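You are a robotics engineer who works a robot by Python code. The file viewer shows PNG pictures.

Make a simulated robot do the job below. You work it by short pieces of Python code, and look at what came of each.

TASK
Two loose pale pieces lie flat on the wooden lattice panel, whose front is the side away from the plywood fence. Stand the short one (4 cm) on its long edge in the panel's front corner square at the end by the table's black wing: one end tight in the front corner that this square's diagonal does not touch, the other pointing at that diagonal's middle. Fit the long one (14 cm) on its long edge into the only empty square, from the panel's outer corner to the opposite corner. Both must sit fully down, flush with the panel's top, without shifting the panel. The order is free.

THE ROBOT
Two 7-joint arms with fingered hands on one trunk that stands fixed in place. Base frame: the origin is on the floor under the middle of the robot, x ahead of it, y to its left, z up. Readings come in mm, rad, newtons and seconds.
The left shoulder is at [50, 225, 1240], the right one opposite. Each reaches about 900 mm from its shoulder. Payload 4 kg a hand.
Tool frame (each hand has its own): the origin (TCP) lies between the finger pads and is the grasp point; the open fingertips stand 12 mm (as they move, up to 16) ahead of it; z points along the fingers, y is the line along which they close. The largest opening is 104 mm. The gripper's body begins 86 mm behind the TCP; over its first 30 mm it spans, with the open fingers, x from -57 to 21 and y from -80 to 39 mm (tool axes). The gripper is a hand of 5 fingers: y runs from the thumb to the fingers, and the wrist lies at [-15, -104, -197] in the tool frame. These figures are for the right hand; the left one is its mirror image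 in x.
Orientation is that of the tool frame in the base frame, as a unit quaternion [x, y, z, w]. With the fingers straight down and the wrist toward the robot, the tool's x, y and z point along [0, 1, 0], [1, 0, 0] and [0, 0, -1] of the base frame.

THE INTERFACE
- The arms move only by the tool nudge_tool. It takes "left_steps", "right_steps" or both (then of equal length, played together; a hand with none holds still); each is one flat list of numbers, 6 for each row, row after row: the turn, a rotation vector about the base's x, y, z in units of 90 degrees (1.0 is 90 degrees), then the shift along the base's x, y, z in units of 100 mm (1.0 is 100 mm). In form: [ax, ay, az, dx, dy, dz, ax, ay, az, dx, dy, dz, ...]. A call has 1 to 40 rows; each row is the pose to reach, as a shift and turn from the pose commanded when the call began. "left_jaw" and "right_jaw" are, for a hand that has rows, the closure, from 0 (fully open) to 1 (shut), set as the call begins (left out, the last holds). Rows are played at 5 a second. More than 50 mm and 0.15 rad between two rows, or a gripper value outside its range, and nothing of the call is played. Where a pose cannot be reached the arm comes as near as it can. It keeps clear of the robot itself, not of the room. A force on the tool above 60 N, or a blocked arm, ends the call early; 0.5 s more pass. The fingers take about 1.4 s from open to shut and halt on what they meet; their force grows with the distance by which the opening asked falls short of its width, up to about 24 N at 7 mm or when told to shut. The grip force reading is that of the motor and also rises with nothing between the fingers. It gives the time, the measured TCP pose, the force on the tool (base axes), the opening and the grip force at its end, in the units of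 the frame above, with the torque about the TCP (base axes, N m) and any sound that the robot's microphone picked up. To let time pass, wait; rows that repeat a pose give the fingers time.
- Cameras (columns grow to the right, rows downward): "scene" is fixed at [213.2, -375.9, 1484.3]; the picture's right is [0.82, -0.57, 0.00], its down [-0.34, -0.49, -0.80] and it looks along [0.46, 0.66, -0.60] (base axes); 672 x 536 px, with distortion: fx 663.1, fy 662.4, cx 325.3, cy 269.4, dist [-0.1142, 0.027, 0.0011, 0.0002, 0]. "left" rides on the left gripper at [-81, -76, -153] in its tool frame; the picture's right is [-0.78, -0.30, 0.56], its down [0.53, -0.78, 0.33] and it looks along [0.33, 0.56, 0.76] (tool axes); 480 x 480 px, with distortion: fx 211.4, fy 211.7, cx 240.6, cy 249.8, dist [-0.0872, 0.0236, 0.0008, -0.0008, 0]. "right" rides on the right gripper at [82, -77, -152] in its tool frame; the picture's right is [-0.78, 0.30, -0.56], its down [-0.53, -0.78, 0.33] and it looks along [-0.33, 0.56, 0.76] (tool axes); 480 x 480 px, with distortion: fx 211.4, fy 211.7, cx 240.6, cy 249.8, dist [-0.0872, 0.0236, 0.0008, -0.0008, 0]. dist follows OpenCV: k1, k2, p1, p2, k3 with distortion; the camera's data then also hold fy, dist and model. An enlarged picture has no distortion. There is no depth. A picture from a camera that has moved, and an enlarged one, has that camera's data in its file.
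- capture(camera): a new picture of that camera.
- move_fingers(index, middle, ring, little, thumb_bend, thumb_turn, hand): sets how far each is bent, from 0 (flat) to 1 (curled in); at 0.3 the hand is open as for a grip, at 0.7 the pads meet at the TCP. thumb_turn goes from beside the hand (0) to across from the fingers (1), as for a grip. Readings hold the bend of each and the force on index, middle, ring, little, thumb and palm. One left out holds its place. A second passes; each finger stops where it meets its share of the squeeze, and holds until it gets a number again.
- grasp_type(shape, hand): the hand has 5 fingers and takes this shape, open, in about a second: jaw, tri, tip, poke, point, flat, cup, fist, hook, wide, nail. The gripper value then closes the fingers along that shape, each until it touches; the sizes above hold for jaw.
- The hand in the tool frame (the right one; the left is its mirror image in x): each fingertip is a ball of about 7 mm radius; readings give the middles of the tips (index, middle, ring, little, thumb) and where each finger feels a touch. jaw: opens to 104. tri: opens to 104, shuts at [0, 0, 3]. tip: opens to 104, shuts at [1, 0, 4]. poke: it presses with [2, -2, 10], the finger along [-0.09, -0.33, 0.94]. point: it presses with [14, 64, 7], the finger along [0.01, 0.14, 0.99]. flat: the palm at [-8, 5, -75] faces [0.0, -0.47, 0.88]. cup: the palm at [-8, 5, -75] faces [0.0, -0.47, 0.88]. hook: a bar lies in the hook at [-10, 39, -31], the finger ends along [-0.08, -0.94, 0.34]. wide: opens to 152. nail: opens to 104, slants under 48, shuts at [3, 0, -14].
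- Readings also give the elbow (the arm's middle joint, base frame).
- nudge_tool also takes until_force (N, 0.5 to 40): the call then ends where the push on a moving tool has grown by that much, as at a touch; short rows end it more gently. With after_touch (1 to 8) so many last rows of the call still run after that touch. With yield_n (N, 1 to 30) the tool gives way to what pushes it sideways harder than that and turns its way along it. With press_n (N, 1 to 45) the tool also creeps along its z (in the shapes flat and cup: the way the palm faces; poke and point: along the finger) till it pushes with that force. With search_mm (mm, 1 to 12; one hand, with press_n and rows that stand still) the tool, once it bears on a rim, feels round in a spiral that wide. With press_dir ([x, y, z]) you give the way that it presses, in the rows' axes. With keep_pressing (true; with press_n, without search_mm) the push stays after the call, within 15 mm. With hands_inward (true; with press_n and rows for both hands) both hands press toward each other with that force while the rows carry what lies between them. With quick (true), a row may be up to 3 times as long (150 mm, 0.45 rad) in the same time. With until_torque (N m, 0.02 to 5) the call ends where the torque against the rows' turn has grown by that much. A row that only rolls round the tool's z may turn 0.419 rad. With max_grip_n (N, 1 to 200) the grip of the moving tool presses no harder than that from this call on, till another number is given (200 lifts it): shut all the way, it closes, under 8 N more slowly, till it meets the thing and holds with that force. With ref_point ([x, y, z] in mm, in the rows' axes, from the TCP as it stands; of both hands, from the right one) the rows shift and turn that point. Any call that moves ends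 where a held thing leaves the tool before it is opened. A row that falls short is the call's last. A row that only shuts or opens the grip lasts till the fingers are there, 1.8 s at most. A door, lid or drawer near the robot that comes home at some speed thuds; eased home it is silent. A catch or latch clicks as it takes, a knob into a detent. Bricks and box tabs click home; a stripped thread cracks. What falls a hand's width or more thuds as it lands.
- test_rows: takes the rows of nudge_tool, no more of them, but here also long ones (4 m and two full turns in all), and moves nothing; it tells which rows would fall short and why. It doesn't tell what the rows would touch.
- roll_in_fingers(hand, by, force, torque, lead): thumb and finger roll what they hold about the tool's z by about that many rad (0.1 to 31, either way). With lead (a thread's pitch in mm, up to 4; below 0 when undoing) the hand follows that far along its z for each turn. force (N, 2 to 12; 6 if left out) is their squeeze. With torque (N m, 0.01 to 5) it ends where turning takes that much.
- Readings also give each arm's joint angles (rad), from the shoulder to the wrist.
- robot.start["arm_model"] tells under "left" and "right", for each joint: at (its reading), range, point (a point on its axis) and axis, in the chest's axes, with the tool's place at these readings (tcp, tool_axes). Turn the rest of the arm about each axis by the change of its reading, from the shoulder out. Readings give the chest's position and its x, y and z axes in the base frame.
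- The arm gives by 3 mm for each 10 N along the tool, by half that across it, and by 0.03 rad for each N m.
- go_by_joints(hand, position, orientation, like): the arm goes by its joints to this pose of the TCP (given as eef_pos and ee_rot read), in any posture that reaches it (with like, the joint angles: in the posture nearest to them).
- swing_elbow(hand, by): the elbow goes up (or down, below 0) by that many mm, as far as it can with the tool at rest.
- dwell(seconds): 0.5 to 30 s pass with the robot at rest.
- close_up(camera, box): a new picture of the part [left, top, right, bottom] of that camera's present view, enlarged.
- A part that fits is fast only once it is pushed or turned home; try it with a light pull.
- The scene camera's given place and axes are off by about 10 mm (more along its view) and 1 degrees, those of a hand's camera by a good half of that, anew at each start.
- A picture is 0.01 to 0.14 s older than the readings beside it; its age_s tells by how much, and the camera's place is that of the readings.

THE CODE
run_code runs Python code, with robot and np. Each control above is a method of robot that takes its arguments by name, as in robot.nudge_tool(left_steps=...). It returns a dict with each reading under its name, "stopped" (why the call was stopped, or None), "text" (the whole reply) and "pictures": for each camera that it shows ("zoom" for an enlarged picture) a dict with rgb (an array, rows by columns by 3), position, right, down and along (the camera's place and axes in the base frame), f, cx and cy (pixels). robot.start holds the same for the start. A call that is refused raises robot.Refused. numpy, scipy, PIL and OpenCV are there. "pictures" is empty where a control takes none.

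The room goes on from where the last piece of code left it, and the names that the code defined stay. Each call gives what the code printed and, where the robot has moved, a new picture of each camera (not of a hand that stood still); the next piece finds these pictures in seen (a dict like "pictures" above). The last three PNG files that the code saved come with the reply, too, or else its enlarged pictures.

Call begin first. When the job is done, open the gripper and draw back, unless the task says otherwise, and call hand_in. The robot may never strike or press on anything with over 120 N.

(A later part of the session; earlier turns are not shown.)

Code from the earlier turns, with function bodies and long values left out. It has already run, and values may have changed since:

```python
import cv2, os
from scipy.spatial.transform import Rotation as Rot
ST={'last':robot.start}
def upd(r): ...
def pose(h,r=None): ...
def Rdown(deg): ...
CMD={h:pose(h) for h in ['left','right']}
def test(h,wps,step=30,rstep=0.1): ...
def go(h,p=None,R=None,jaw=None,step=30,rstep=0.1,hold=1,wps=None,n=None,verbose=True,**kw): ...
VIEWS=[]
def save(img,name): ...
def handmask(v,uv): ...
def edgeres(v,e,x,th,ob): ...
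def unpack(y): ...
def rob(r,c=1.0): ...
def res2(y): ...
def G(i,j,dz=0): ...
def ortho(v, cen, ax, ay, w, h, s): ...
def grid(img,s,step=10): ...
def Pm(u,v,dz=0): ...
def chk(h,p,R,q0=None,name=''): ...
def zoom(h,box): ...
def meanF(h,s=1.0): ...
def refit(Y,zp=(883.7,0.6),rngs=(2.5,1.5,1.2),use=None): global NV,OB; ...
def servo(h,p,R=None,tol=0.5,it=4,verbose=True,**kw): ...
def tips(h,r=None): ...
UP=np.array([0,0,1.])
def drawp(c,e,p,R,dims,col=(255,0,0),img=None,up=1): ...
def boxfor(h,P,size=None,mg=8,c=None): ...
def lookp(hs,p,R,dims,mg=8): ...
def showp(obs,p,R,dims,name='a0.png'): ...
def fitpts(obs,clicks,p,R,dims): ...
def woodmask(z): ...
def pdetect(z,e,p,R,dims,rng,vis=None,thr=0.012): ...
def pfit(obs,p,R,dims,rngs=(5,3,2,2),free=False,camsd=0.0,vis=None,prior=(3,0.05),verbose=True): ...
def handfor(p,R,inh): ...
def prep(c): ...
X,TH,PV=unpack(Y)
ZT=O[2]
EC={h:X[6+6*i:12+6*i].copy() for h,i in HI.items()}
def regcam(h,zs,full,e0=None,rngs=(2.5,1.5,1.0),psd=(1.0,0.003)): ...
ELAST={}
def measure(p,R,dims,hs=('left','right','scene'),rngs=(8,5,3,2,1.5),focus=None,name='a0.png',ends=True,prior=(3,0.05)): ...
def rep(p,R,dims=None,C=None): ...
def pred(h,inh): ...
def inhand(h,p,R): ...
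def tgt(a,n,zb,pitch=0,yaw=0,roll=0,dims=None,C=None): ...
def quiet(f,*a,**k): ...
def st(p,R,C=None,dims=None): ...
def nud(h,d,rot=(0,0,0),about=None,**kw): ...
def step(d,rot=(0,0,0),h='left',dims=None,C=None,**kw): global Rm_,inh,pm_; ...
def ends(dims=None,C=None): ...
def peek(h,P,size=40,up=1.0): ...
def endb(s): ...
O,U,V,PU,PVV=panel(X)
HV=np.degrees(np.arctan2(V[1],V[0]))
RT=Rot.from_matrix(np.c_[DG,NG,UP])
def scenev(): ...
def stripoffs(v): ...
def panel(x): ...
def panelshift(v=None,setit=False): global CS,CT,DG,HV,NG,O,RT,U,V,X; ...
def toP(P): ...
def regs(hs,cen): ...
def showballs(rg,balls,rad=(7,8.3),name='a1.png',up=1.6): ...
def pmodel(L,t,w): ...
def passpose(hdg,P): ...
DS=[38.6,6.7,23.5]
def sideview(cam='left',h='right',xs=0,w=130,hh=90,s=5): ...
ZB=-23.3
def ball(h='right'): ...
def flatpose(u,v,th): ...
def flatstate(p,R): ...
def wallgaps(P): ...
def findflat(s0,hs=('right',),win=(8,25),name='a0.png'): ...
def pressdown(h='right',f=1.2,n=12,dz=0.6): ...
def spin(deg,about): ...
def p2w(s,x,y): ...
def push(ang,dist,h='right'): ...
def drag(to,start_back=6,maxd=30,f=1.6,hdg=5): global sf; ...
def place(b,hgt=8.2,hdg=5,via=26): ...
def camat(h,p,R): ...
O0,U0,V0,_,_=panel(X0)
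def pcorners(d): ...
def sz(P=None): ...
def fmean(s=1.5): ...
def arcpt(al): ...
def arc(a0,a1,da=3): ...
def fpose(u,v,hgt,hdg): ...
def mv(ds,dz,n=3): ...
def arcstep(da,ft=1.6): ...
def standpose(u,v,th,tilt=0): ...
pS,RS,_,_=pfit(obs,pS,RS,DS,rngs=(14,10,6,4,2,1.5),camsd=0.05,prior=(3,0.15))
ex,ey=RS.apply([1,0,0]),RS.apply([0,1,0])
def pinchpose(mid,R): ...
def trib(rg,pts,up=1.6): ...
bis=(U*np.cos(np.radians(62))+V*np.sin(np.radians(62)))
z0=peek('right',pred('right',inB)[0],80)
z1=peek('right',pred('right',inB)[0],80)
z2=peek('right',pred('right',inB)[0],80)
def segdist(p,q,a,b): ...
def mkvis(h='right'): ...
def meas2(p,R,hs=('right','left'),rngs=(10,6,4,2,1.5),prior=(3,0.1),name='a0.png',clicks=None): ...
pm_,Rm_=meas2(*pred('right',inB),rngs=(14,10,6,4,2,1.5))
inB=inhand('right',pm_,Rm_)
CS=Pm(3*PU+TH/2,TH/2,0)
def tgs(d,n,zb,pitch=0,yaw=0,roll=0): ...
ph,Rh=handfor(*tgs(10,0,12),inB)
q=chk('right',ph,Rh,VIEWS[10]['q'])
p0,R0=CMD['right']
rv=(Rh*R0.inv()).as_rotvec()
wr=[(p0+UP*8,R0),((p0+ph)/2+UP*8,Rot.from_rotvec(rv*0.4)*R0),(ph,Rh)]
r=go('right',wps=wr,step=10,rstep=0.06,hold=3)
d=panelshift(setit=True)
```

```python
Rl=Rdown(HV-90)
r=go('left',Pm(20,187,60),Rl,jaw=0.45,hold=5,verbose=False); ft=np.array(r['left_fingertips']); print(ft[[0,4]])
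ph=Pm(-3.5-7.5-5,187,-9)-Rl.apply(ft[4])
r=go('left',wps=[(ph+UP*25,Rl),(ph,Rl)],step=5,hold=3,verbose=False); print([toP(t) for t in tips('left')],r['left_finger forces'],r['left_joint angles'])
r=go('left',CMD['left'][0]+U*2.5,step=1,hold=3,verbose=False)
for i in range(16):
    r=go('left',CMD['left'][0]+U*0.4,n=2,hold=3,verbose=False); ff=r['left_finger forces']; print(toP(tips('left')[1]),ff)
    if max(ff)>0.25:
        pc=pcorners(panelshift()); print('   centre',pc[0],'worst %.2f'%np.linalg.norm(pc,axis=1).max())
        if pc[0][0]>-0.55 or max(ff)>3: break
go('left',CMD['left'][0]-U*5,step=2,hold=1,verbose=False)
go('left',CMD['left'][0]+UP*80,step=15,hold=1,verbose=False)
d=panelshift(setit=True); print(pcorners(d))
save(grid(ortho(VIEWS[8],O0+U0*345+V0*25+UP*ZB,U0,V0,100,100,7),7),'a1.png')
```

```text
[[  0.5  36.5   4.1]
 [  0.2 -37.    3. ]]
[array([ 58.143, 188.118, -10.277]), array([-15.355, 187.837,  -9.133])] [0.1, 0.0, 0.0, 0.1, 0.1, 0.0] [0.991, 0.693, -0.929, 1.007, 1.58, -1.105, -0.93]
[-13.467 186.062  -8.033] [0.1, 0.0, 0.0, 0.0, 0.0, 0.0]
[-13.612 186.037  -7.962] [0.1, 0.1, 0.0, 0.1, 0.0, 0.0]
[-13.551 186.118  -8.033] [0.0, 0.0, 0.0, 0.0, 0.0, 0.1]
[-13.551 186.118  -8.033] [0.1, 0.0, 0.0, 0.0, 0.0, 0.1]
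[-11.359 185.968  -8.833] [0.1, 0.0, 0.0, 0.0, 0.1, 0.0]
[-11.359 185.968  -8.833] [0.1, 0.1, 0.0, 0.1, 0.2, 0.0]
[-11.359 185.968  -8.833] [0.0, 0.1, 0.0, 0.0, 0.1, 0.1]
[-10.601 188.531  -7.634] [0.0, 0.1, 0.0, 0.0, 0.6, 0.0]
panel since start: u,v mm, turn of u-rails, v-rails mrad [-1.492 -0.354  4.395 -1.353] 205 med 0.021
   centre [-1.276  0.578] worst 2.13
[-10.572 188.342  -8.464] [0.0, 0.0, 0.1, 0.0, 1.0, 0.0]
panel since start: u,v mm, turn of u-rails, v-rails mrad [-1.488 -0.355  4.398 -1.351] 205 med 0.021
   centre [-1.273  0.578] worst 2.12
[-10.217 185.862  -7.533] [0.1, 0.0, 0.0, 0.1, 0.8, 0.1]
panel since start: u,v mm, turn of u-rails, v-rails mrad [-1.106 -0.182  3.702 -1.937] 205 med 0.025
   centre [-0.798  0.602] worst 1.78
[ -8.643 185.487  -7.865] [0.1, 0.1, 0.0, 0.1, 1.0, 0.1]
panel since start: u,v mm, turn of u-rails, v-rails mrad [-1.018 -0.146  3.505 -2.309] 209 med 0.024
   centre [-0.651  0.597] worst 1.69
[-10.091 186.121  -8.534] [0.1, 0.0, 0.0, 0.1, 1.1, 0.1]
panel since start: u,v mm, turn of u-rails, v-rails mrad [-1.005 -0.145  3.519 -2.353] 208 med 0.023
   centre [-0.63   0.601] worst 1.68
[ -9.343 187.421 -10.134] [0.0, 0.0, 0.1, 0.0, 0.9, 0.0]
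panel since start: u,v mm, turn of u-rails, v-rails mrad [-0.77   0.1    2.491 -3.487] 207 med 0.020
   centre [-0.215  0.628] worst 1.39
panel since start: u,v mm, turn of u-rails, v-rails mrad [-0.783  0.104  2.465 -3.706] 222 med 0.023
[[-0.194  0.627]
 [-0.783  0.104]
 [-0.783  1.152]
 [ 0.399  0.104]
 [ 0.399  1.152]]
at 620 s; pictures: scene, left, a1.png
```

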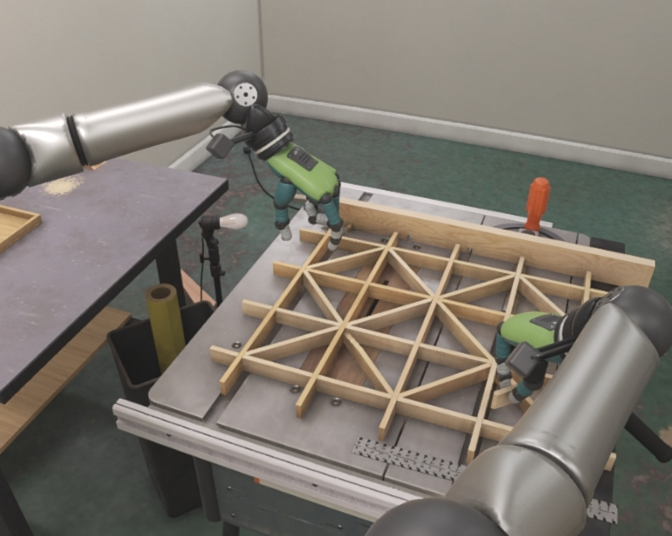

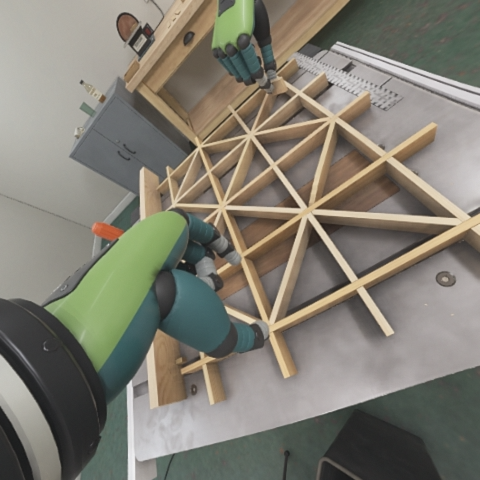

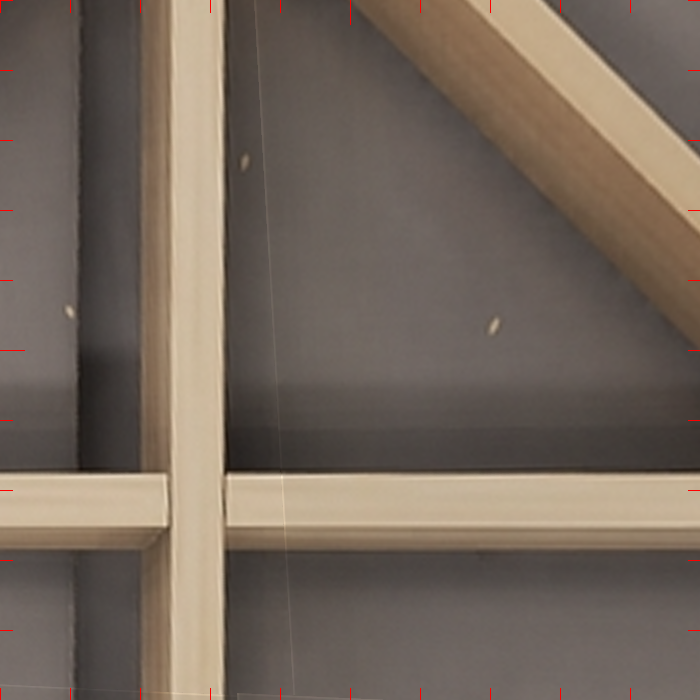

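```python
Rl=Rdown(HV-90)
wl=[(Pm(150,130,90),Rl),(Pm(205,PVV,22),Rl)]
test('left',wl); chk('left',Pm(205,PVV,8),Rl,ST['last']['left_joint angles'])
r=go('left',wps=wl,jaw=0.0,hold=4); t=[toP(t) for t in tips('left')]; print(t,r['left_joint angles'])
r=go('left',CMD['left'][0]+V*(PVV-(t[0][1]+t[1][1])/2)*0.7-UP*9,step=3,hold=3,verbose=False)
for i in range(13):
    r=go('left',CMD['left'][0]-UP*1.0,hold=3,verbose=False); ff=r['left_finger forces']
    if r['left_mean force'][2]>9.5 or max(ff)>8: break
print([toP(t) for t in tips('left')],ff,r['left_mean force'])
print(pcorners(panelshift(setit=True)))
pm_,Rm_=meas2(*pred('right',inB),hs=('right','left','scene')); print(st(pm_,Rm_,CS,DS)-[DS[0]/2,0,0,0,0,0])
```

```text
every row is in reach
left fingertips at the last pose, as now bent (base frame): [[719.0, 72.0, 902.0], [704.0, 110.0, 953.0], [716.0, 121.0, 961.0], [725.0, 128.0, 967.0], [679.0, 133.0, 903.0]]
 left [ 1.106  0.362 -1.059  0.951  1.383 -1.018 -0.612] err 0.0 0.000 margin 0.76 elbow [ 353.  332. 1099.] wrist [ 654.  197. 1089.]
left t 622.8 stop: None pos [697.4 101.8 905.4] err [-2.012  0.435 -0.154] rerr [-0.001  0.002  0.005] F [0.5, -0.4, 0.3] open 95.4 gf 0.1 [0.1, 0.0, 0.0, 0.1, 0.0, 0.1]
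   > left joints allow a turn about the tool's z of: [0.524, -2.443]
[array([259.528, 104.143,  18.714]), array([144.427, 104.529,  21.081])] [1.126, 0.382, -1.077, 0.986, 1.391, -1.028, -0.574]
[array([258.394, 106.122,   5.167]), array([151.863, 105.131,   8.587])] [7.2, 0.0, 0.1, 0.0, 2.0, 0.0] [-0.34, -0.39, 9.72]
panel since start: u,v mm, turn of u-rails, v-rails mrad [-0.794  0.069  2.443 -3.614] 171 med 0.022
[[-0.219  0.587]
 [-0.794  0.069]
 [-0.794  1.107]
 [ 0.359  0.069]
 [ 0.359  1.107]]
n [17, 47, 42] med px 0.19 dims [38.6  6.7 23.5] sd [0.045 0.043 0.055 0.001 0.002 0.002] de [-0.005  0.03  -0.005 -0.02  -0.005  0.002 -0.035 -0.007  0.011]
[10.715  0.806 12.621  1.664 -0.211  1.213]
at 637 s; pictures: scene, left, a0.png
```

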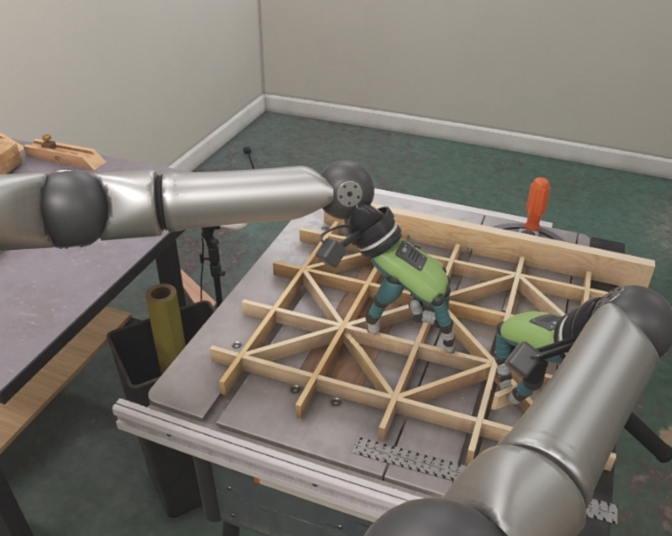

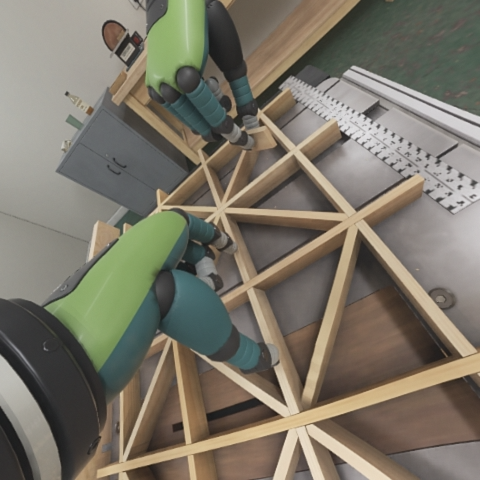

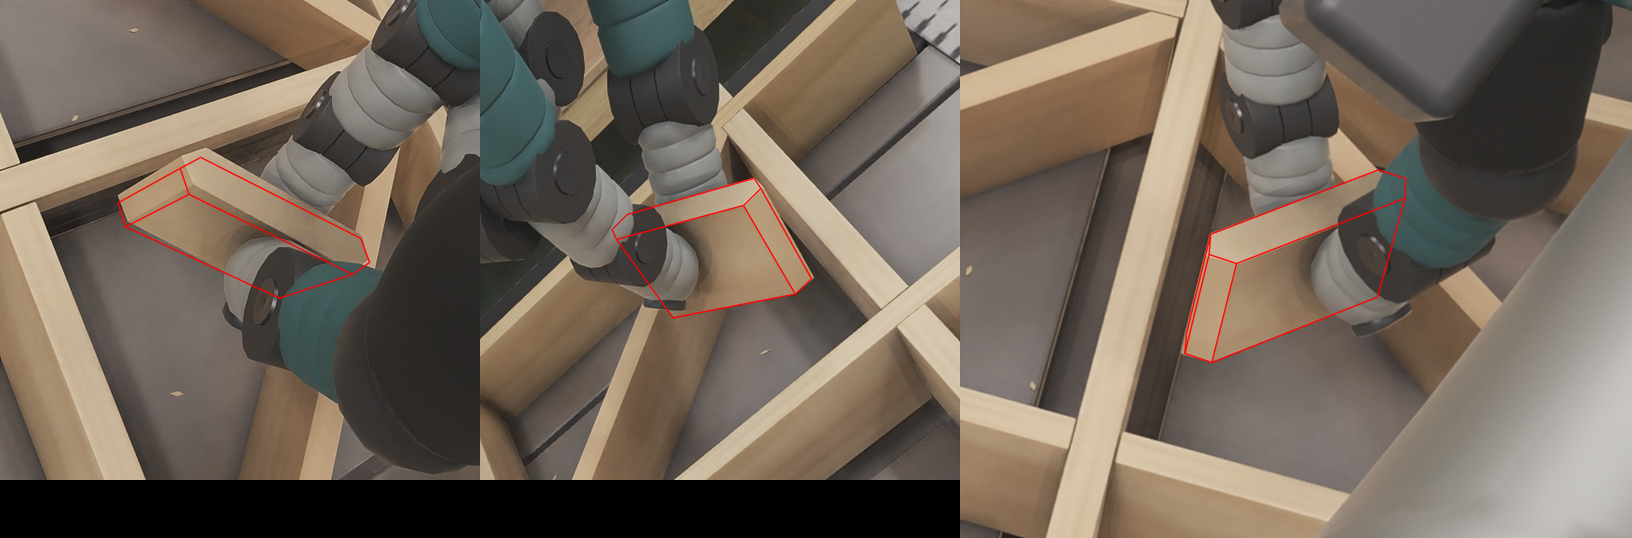

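```python
def regs(hs,cen):
    out={}
    for h in hs:
        full=robot.capture(camera=h)['pictures'][h]
        ws=[zoom(h,boxfor(h,[cen],size=240,c=full))]
        if h=='right': ws.append(zoom(h,[40,40,280,280]))
        z=zoom(h,boxfor(h,[cen],size=90 if h!='scene' else 70,c=full))
        e,n,md=regcam(h,ws+[z],full,rngs=(3,2.2,1.5,1.0)); ELAST[h]=e; out[h]=(z,e); print(h,'reg',n,'%.3f'%md,(e-EC[h])*[1,1,1,1e3,1e3,1e3])
    return out
def sst(p=None,R=None): return st(pm_ if p is None else p,Rm_ if R is None else R,CS,DS)-[DS[0]/2,0,0,0,0,0]
def sstep(d,rot=(0,0,0),hs=('right','left','scene'),**kw):
    global pm_,Rm_,inB
    s0=sst(); inB=inhand('right',pm_,Rm_)
    r=nud('right',np.array(d,float),np.array(rot,float),about=pm_,**kw)
    pm_,Rm_=meas2(*pred('right',inB),hs=hs,prior=(2,0.04)); s1=sst()
    print('cmd',np.array(d),np.array(rot),'got',s1-s0,'\n    gap,n,bottom,roll,pitch,yaw',s1,'F',RT.inv().apply(r.get('right_mean force',r['right_wrist_force'])),r['stopped'],r['right_finger forces'],r['right_joint angles'])
    return s1
s1=sst()
s1=sstep([7.5-s1[0],-s1[1],-19.5-s1[2]],-s1[3:],step=3)
```

```text
n [40, 22, 28] med px 0.20 dims [38.6  6.7 23.5] sd [0.06  0.04  0.057 0.002 0.002 0.002] de [-0.032  0.007 -0.001 -0.026 -0.008  0.003 -0.005 -0.01   0.005]
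cmd [ -3.215  -0.806 -32.121] [-1.664  0.211 -1.213] got [ -2.686   0.334 -32.913  -1.039   0.576  -3.069] 
    gap,n,bottom,roll,pitch,yaw [  8.028   1.14  -20.292   0.624   0.365  -1.856] F [ 0.394 -0.288  0.07 ] None [4.1, 0.1, 0.1, 0.0, 4.1, 0.0] [1.187, 0.098, -0.916, 0.459, 1.51, -1.171, -1.203]
at 644 s; pictures: scene, right, a0.png
```

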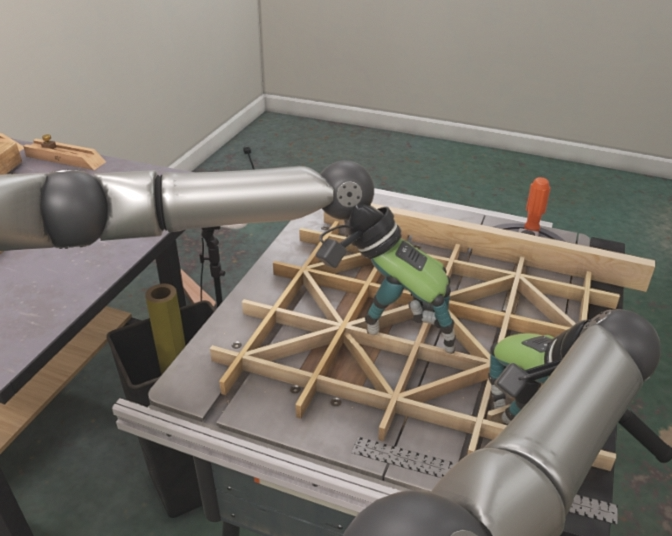

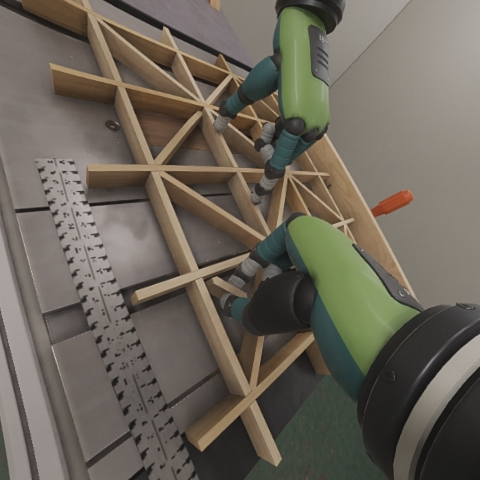

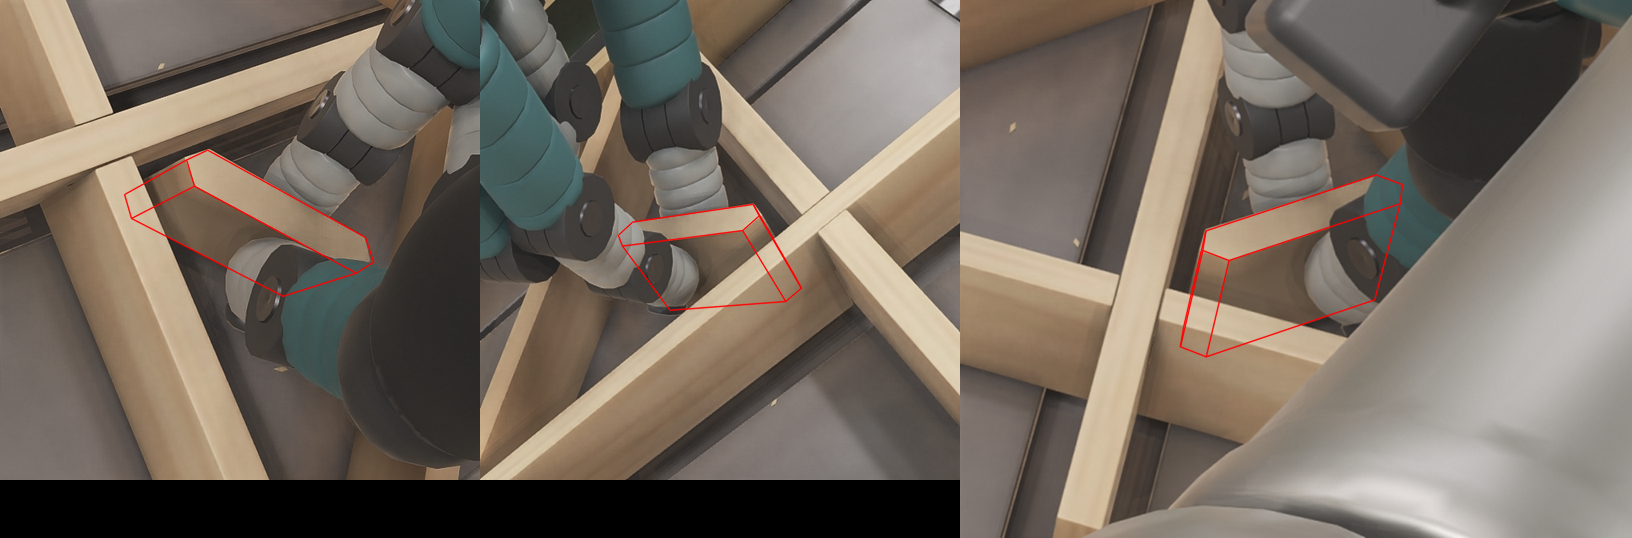

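```python
s1=sstep([0,-s1[1],-1.8],[-s1[3],0,-s1[5]],n=4)
s1=sstep([0,0,-23.3-s1[2]-0.7],n=4)
if s1[2]>-23.0: s1=sstep([0,0,-0.9],n=3)
```

```text
n [37, 21, 28] med px 0.23 dims [38.6  6.7 23.5] sd [0.066 0.046 0.058 0.002 0.003 0.002] de [ 0.023 -0.022  0.016 -0.012 -0.022 -0.005 -0.013  0.037 -0.003]
cmd [ 0.   -1.14 -1.8 ] [-0.624  0.     1.856] got [ 0.416 -1.291 -1.916 -5.379 -0.891  1.629] 
    gap,n,bottom,roll,pitch,yaw [  8.444  -0.151 -22.208  -4.754  -0.525  -0.228] F [ 0.096 -0.073 -0.31 ] None [3.6, 0.0, 0.0, 0.0, 3.7, 0.1] [1.21, 0.068, -0.916, 0.389, 1.511, -1.192, -1.264]
n [29, 21, 23] med px 0.25 dims [38.6  6.7 23.5] sd [0.073 0.046 0.058 0.003 0.003 0.002] de [-0.007  0.034  0.002  0.006 -0.005 -0.001 -0.021 -0.031  0.012]
cmd [ 0.     0.    -1.792] [0 0 0] got [-1.142 -0.215 -1.227  0.667  0.1    0.952] 
    gap,n,bottom,roll,pitch,yaw [  7.302  -0.365 -23.435  -4.087  -0.426   0.724] F [0.31  0.031 1.15 ] None [3.6, 0.0, 0.0, 0.0, 3.9, 0.0] [1.204, 0.07, -0.916, 0.394, 1.51, -1.19, -1.262]
at 655 s; pictures: scene, right, a0.png
```

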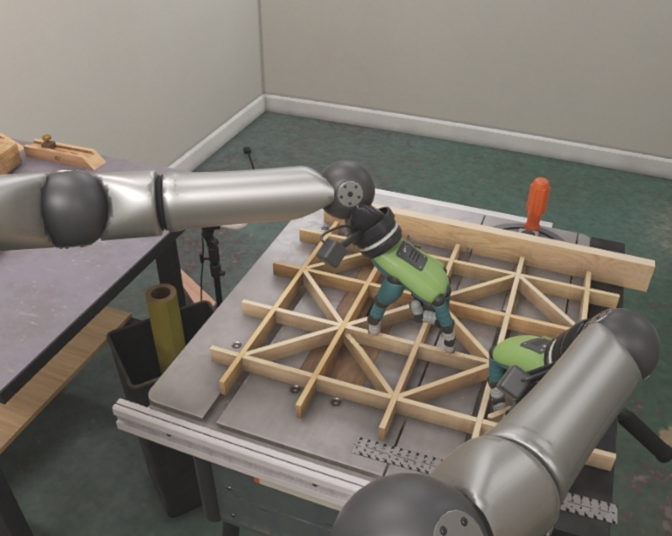

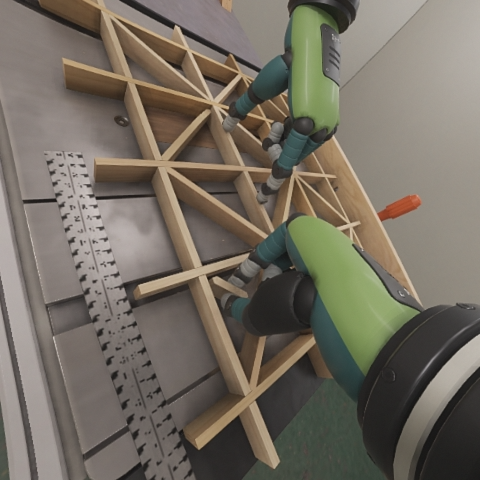

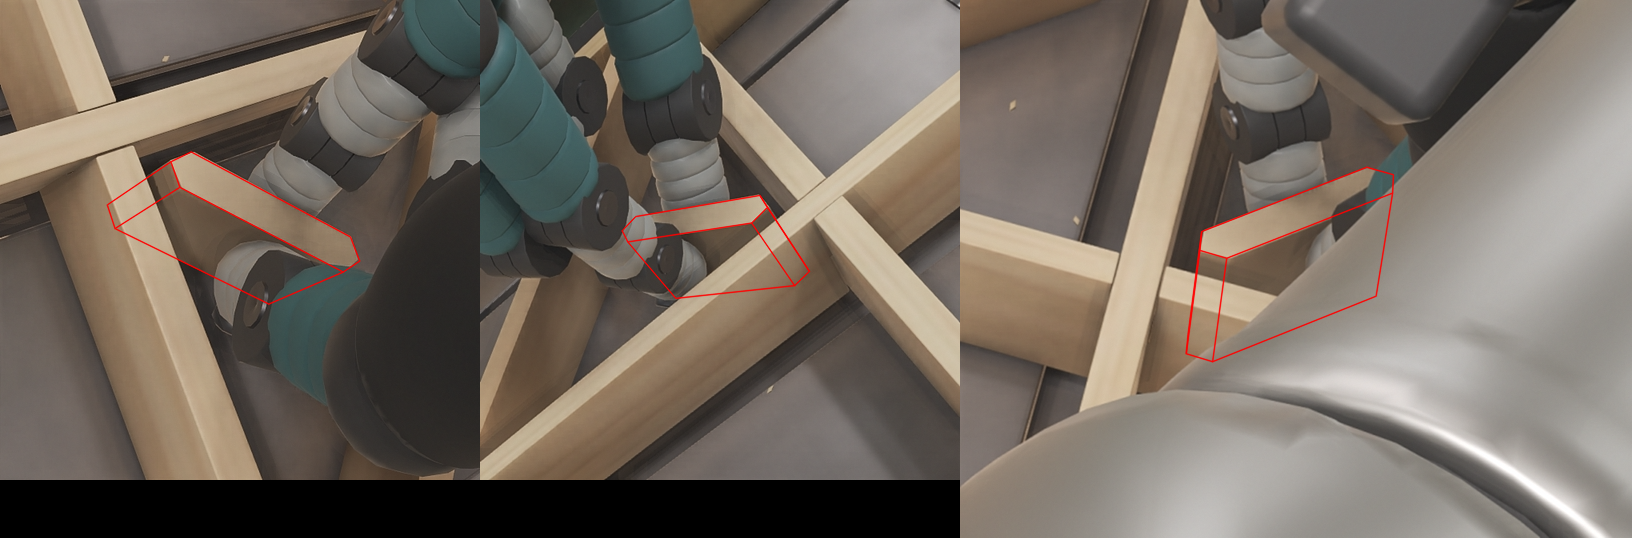

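```python
pm_,Rm_=meas2(pm_,Rm_,hs=('right','left','scene'),prior=(2,0.04)); print(sst())
showballs(ST['rg'],tips('right'),rad=(6.8,7.5))
tp=tips('right'); print('tips rel corner (DG,NG,UP)',RT.inv().apply(tp-CS))
r=ST['last']; print(r['right_opening'],r['right_finger forces'],r['right_fingertips'])
save(np.hstack([cv2.resize(robot.capture(camera=c)['pictures'][c]['rgb'],(672 if c=='scene' else 536,536)) for c in ('scene','left','right')]),'a2.png')
```

```text
n [30, 22, 13] med px 0.27 dims [38.6  6.7 23.5] sd [0.081 0.048 0.06  0.003 0.003 0.002] de [ 0.003 -0.008  0.004 -0.01  -0.008  0.001 -0.007  0.012 -0.001]
[  7.23   -0.436 -23.366  -3.643  -0.657   1.133]
tips rel corner (DG,NG,UP) [[31.18  10.643 -7.56 ]
 [31.997 -8.343 -6.127]]
1.6 [3.6, 0.0, 0.0, 0.0, 3.9, 0.0] [[1.0, 9.7, 5.4], [-8.1, -3.2, -55.4], [-24.8, -6.3, -62.1], [-37.6, -6.9, -68.2], [-0.4, -9.2, 3.4]]
at 661 s; pictures: a0.png, a2.png
```

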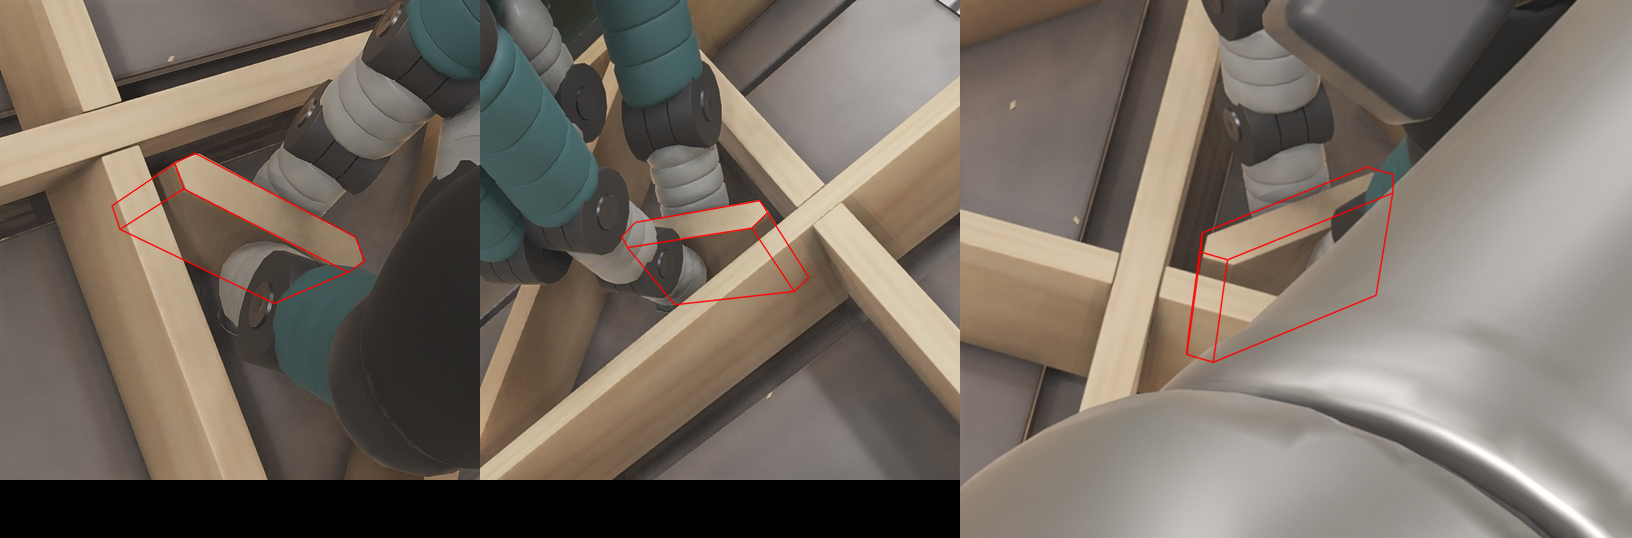

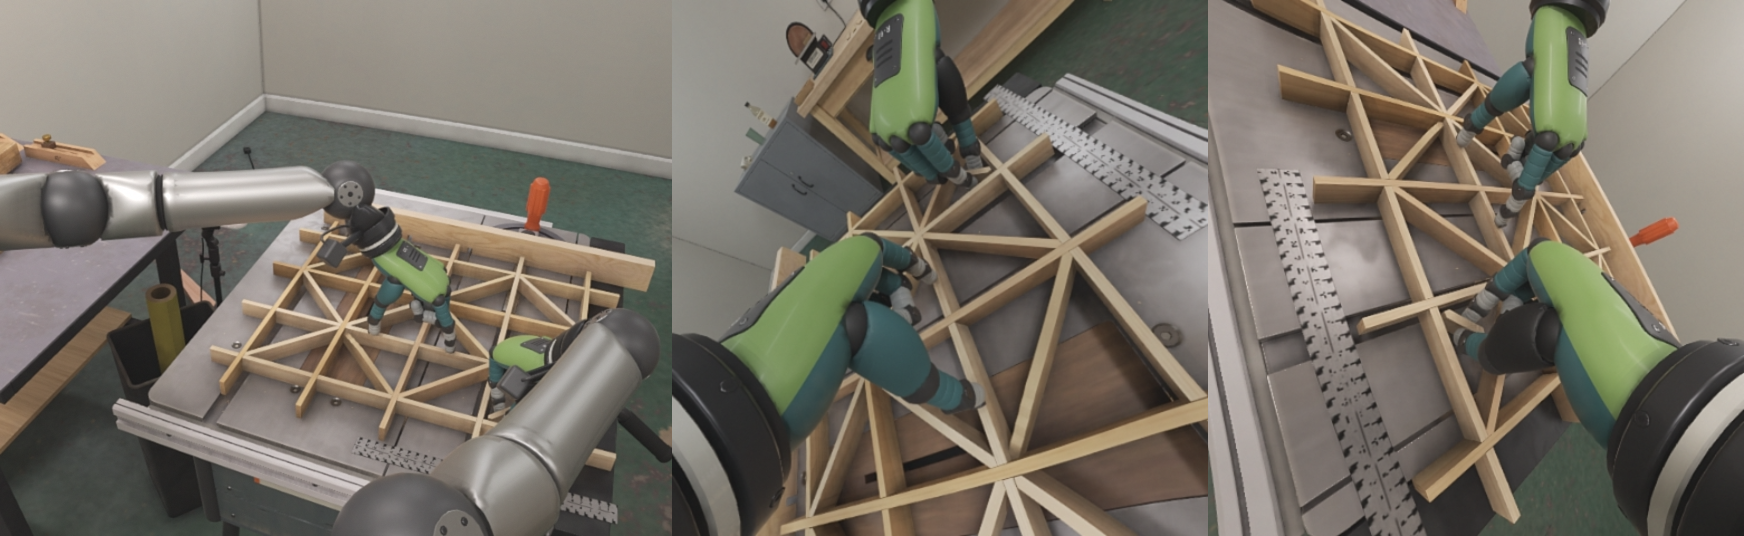

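```python
r=go('right',jaw=0.885,hold=5)
pm_,Rm_=meas2(pm_,Rm_,hs=('right','left','scene'),prior=(2,0.06)); print(sst())
showballs(ST['rg'],tips('right'),rad=(6.8,7.5))
tp=tips('right'); print('tips rel corner (DG,NG,UP)',RT.inv().apply(tp-CS))
```

```text
right t 665.6 stop: None pos [710.5 -60.1 880.6] err [-0.324  0.466 -0.445] rerr [ 0.001 -0.003  0.002] F [-0.1, -0.1, -0.3] open 9.0 gf 0.1 [0.1, 0.0, 0.0, 0.1, 0.1, 0.0]
   > right joints allow a turn about the tool's z of: [2.443, 0.0]
n [37, 30, 29] med px 0.28 dims [38.6  6.7 23.5] sd [0.066 0.043 0.057 0.002 0.002 0.002] de [-0.03   0.003  0.006 -0.038 -0.018  0.002 -0.015 -0.001  0.006]
[  7.091  -1.103 -23.5     0.076  -0.293   0.91 ]
tips rel corner (DG,NG,UP) [[ 33.278  11.916  -6.771]
 [ 31.941 -14.853  -7.261]]
at 667 s; pictures: scene, right, a0.png
```

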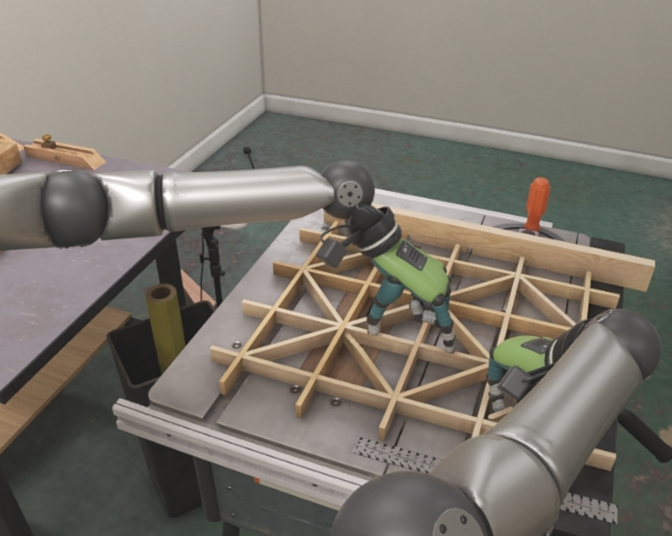

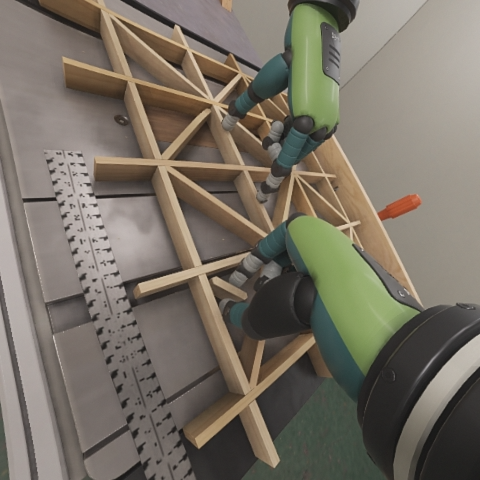

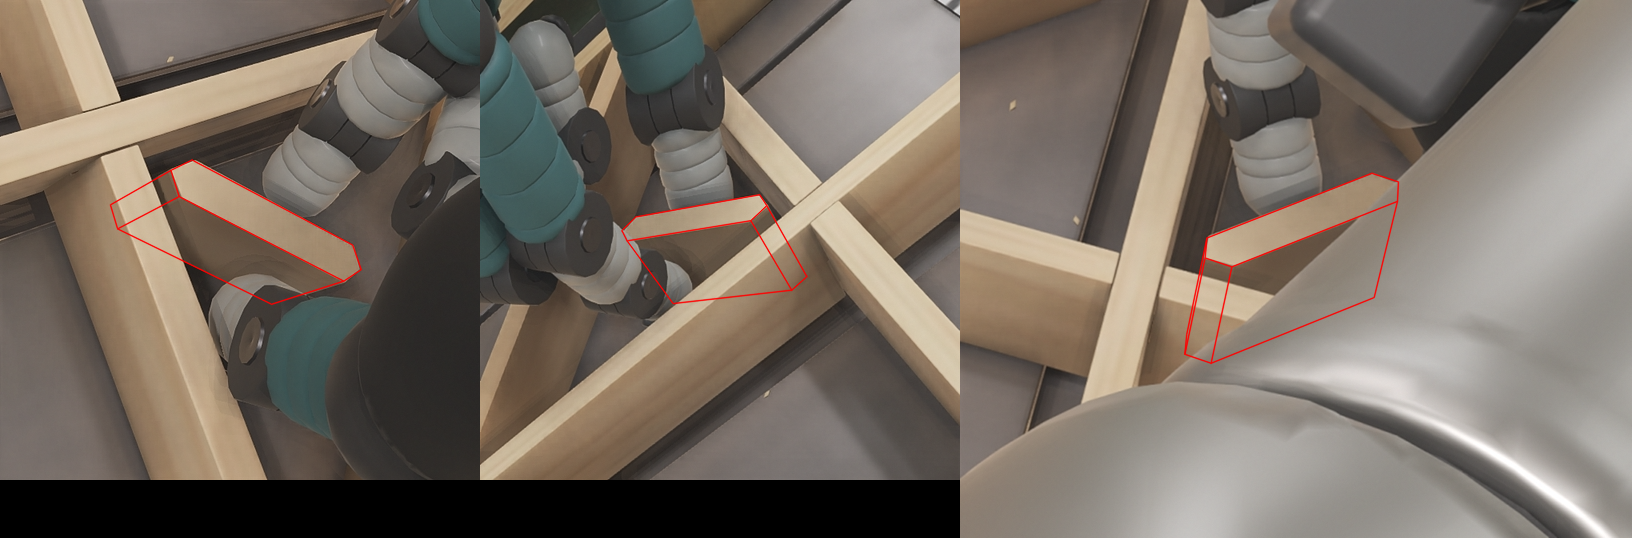

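```python
r=nud('right',np.array([5.5,-0.6,1.4]),n=3,verbose=True)
pm_,Rm_=meas2(pm_,Rm_,hs=('right','left','scene'),prior=(2,0.06)); print(sst())
showballs(ST['rg'],tips('right'),rad=(6.8,7.5))
tp=tips('right'); print('tips rel corner (DG,NG,UP)',RT.inv().apply(tp-CS)); print('tcp',RT.inv().apply(pose('right')[0]-CS),RT.inv().apply(CMD['right'][0]-CS))
```

```text
right t 671.0 stop: None pos [716.7 -61.3 882.1] err [ 0.6    0.932 -0.345] rerr [ 0.001 -0.003  0.002] F [-0.2, -0.3, -0.4] open 9.0 gf 0.1 [0.0, 0.0, 0.1, 0.0, 0.0, 0.0]
   > right joints allow a turn about the tool's z of: [2.443, 0.0]
n [44, 34, 0] med px 0.23 dims [38.6  6.7 23.5] sd [0.065 0.049 0.065 0.002 0.002 0.002] de [-0.019 -0.009  0.01  -0.018 -0.015  0.     0.     0.     0.   ]
[  6.982  -1.099 -23.504  -0.324  -0.033   0.506]
tips rel corner (DG,NG,UP) [[ 39.593  11.955  -5.271]
 [ 38.256 -14.814  -5.761]]
tcp [38.705 -1.142 -1.454] [38.3   -2.174 -1.109]
at 672 s; pictures: scene, right, a0.png
```

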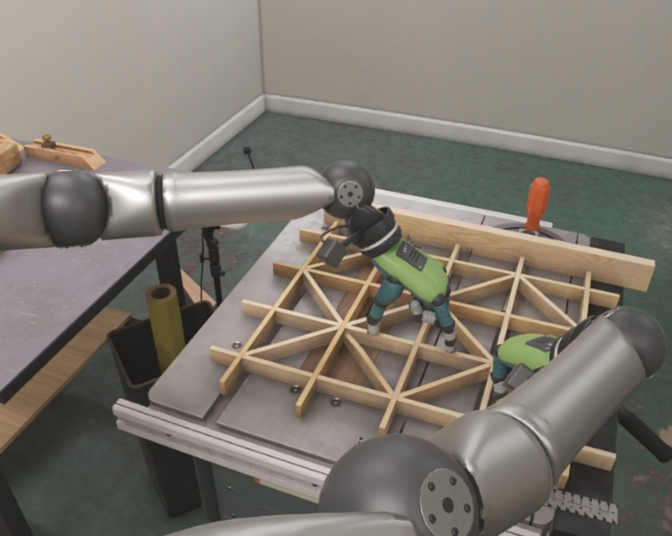

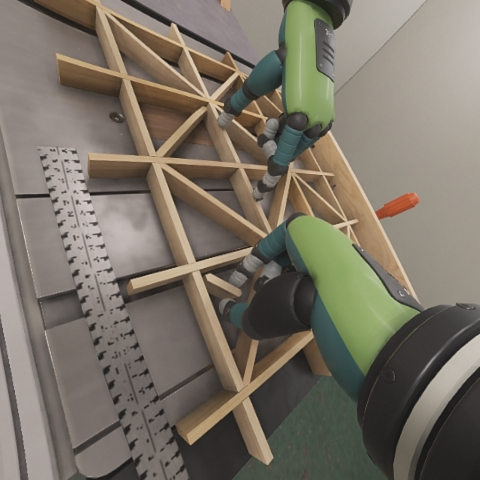

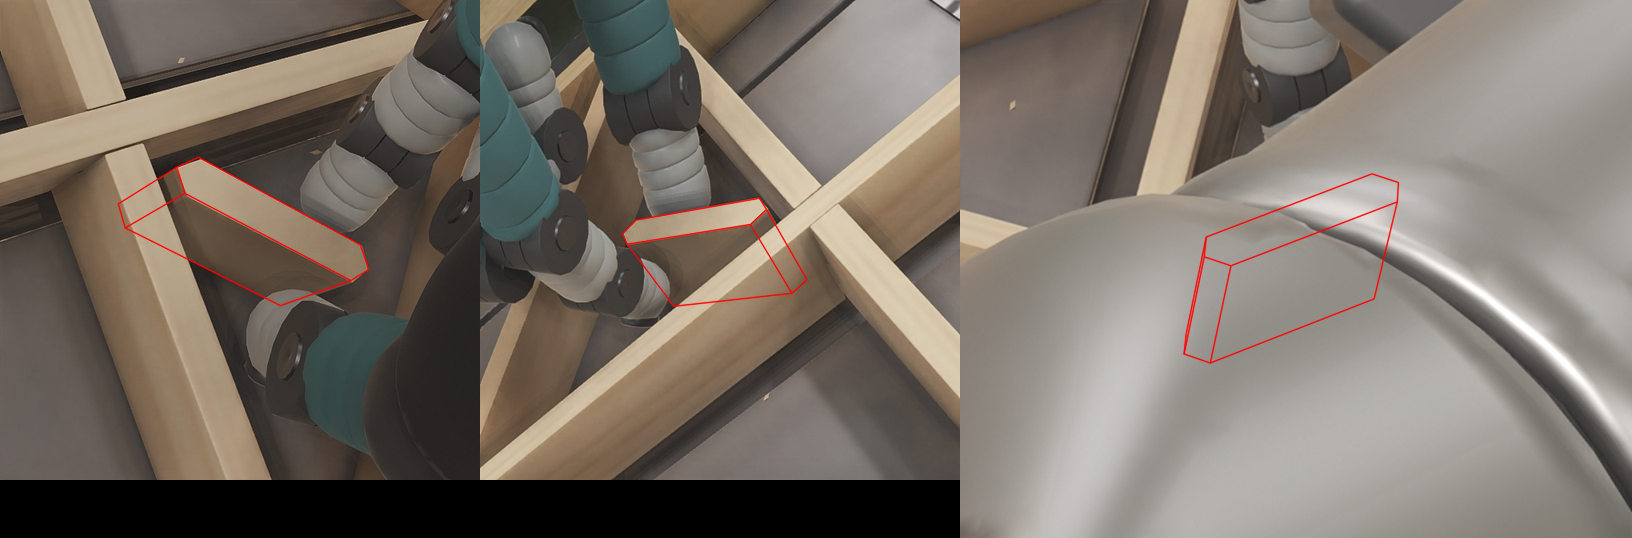

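```python
rg={h:ST['rg'][h] for h in ('right','left')}
showballs(rg,tips('right'),rad=(6.8,7.5))
```

```text
at 672 s; pictures: a1.png
```

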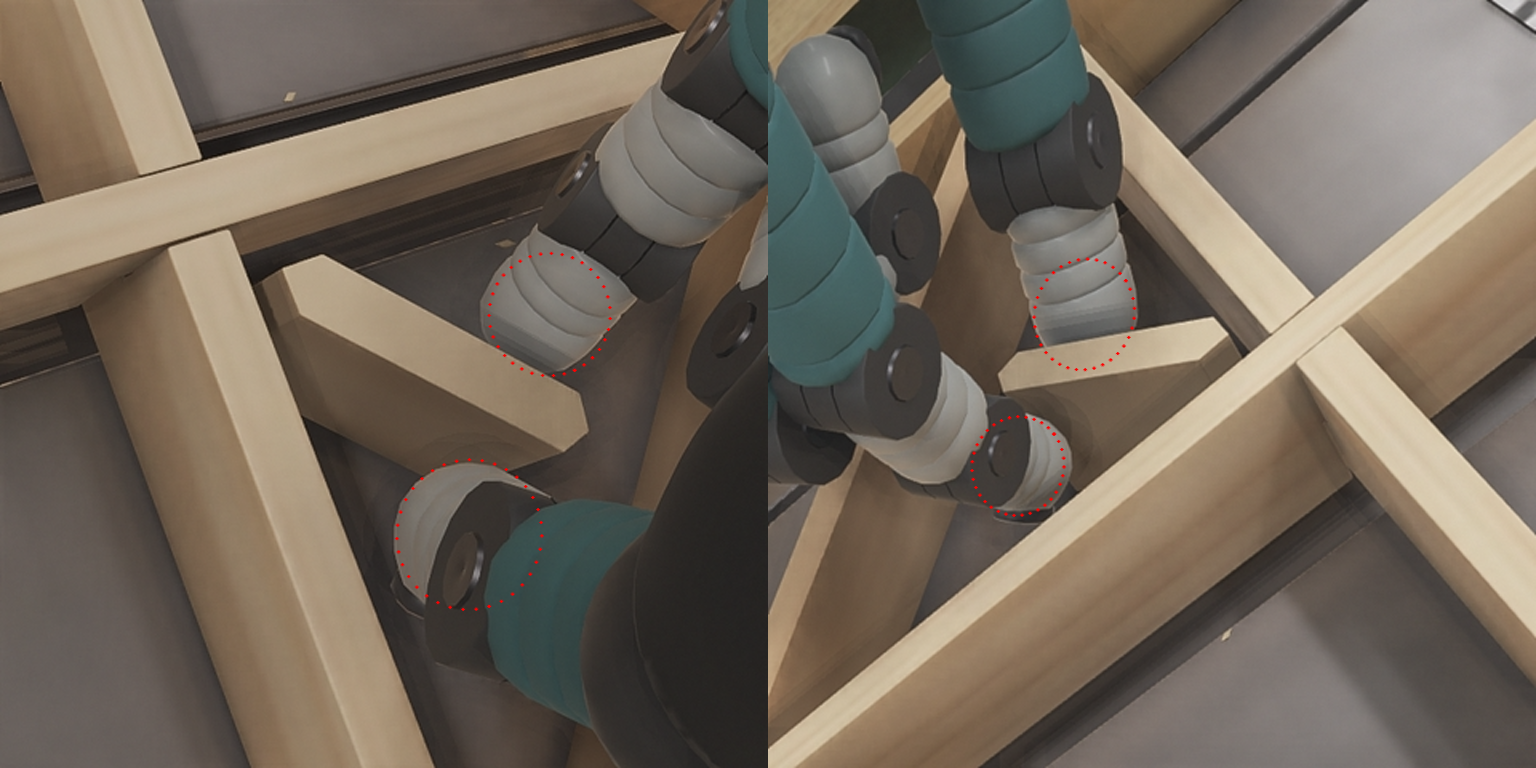

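```python
r=go('right',jaw=1.0,hold=9,max_grip_n=2.5)
pm_,Rm_=meas2(pm_,Rm_,hs=('right','left'),prior=(2,0.06)); print(sst())
tp=tips('right'); print('tips rel corner (DG,NG,UP)',RT.inv().apply(tp-CS)); print('tcp',RT.inv().apply(pose('right')[0]-CS),RT.inv().apply(CMD['right'][0]-CS))
showballs(ST['rg'],tips('right'),rad=(6.8,7.5))
```

```text
right t 677.0 stop: None pos [716.8 -61.2 882.2] err [ 0.7    1.032 -0.245] rerr [ 0.001 -0.003  0.002] F [0.1, 0.5, 0.0] open 1.9 gf 2.7 [2.7, 0.0, 0.1, 0.0, 2.7, 0.1]
   > right joints allow a turn about the tool's z of: [2.443, 0.0]
n [37, 29] med px 0.15 dims [38.6  6.7 23.5] sd [0.061 0.048 0.064 0.002 0.002 0.001] de [ 0.    -0.003  0.004  0.001 -0.004 -0.   ]
[  6.608  -1.564 -22.726   0.013   0.345   2.018]
tips rel corner (DG,NG,UP) [[ 38.044   8.147  -6.081]
 [ 38.364 -10.729  -4.443]]
tcp [38.784 -1.025 -1.354] [38.3   -2.174 -1.109]
at 678 s; pictures: scene, right, a0.png, a1.png
```

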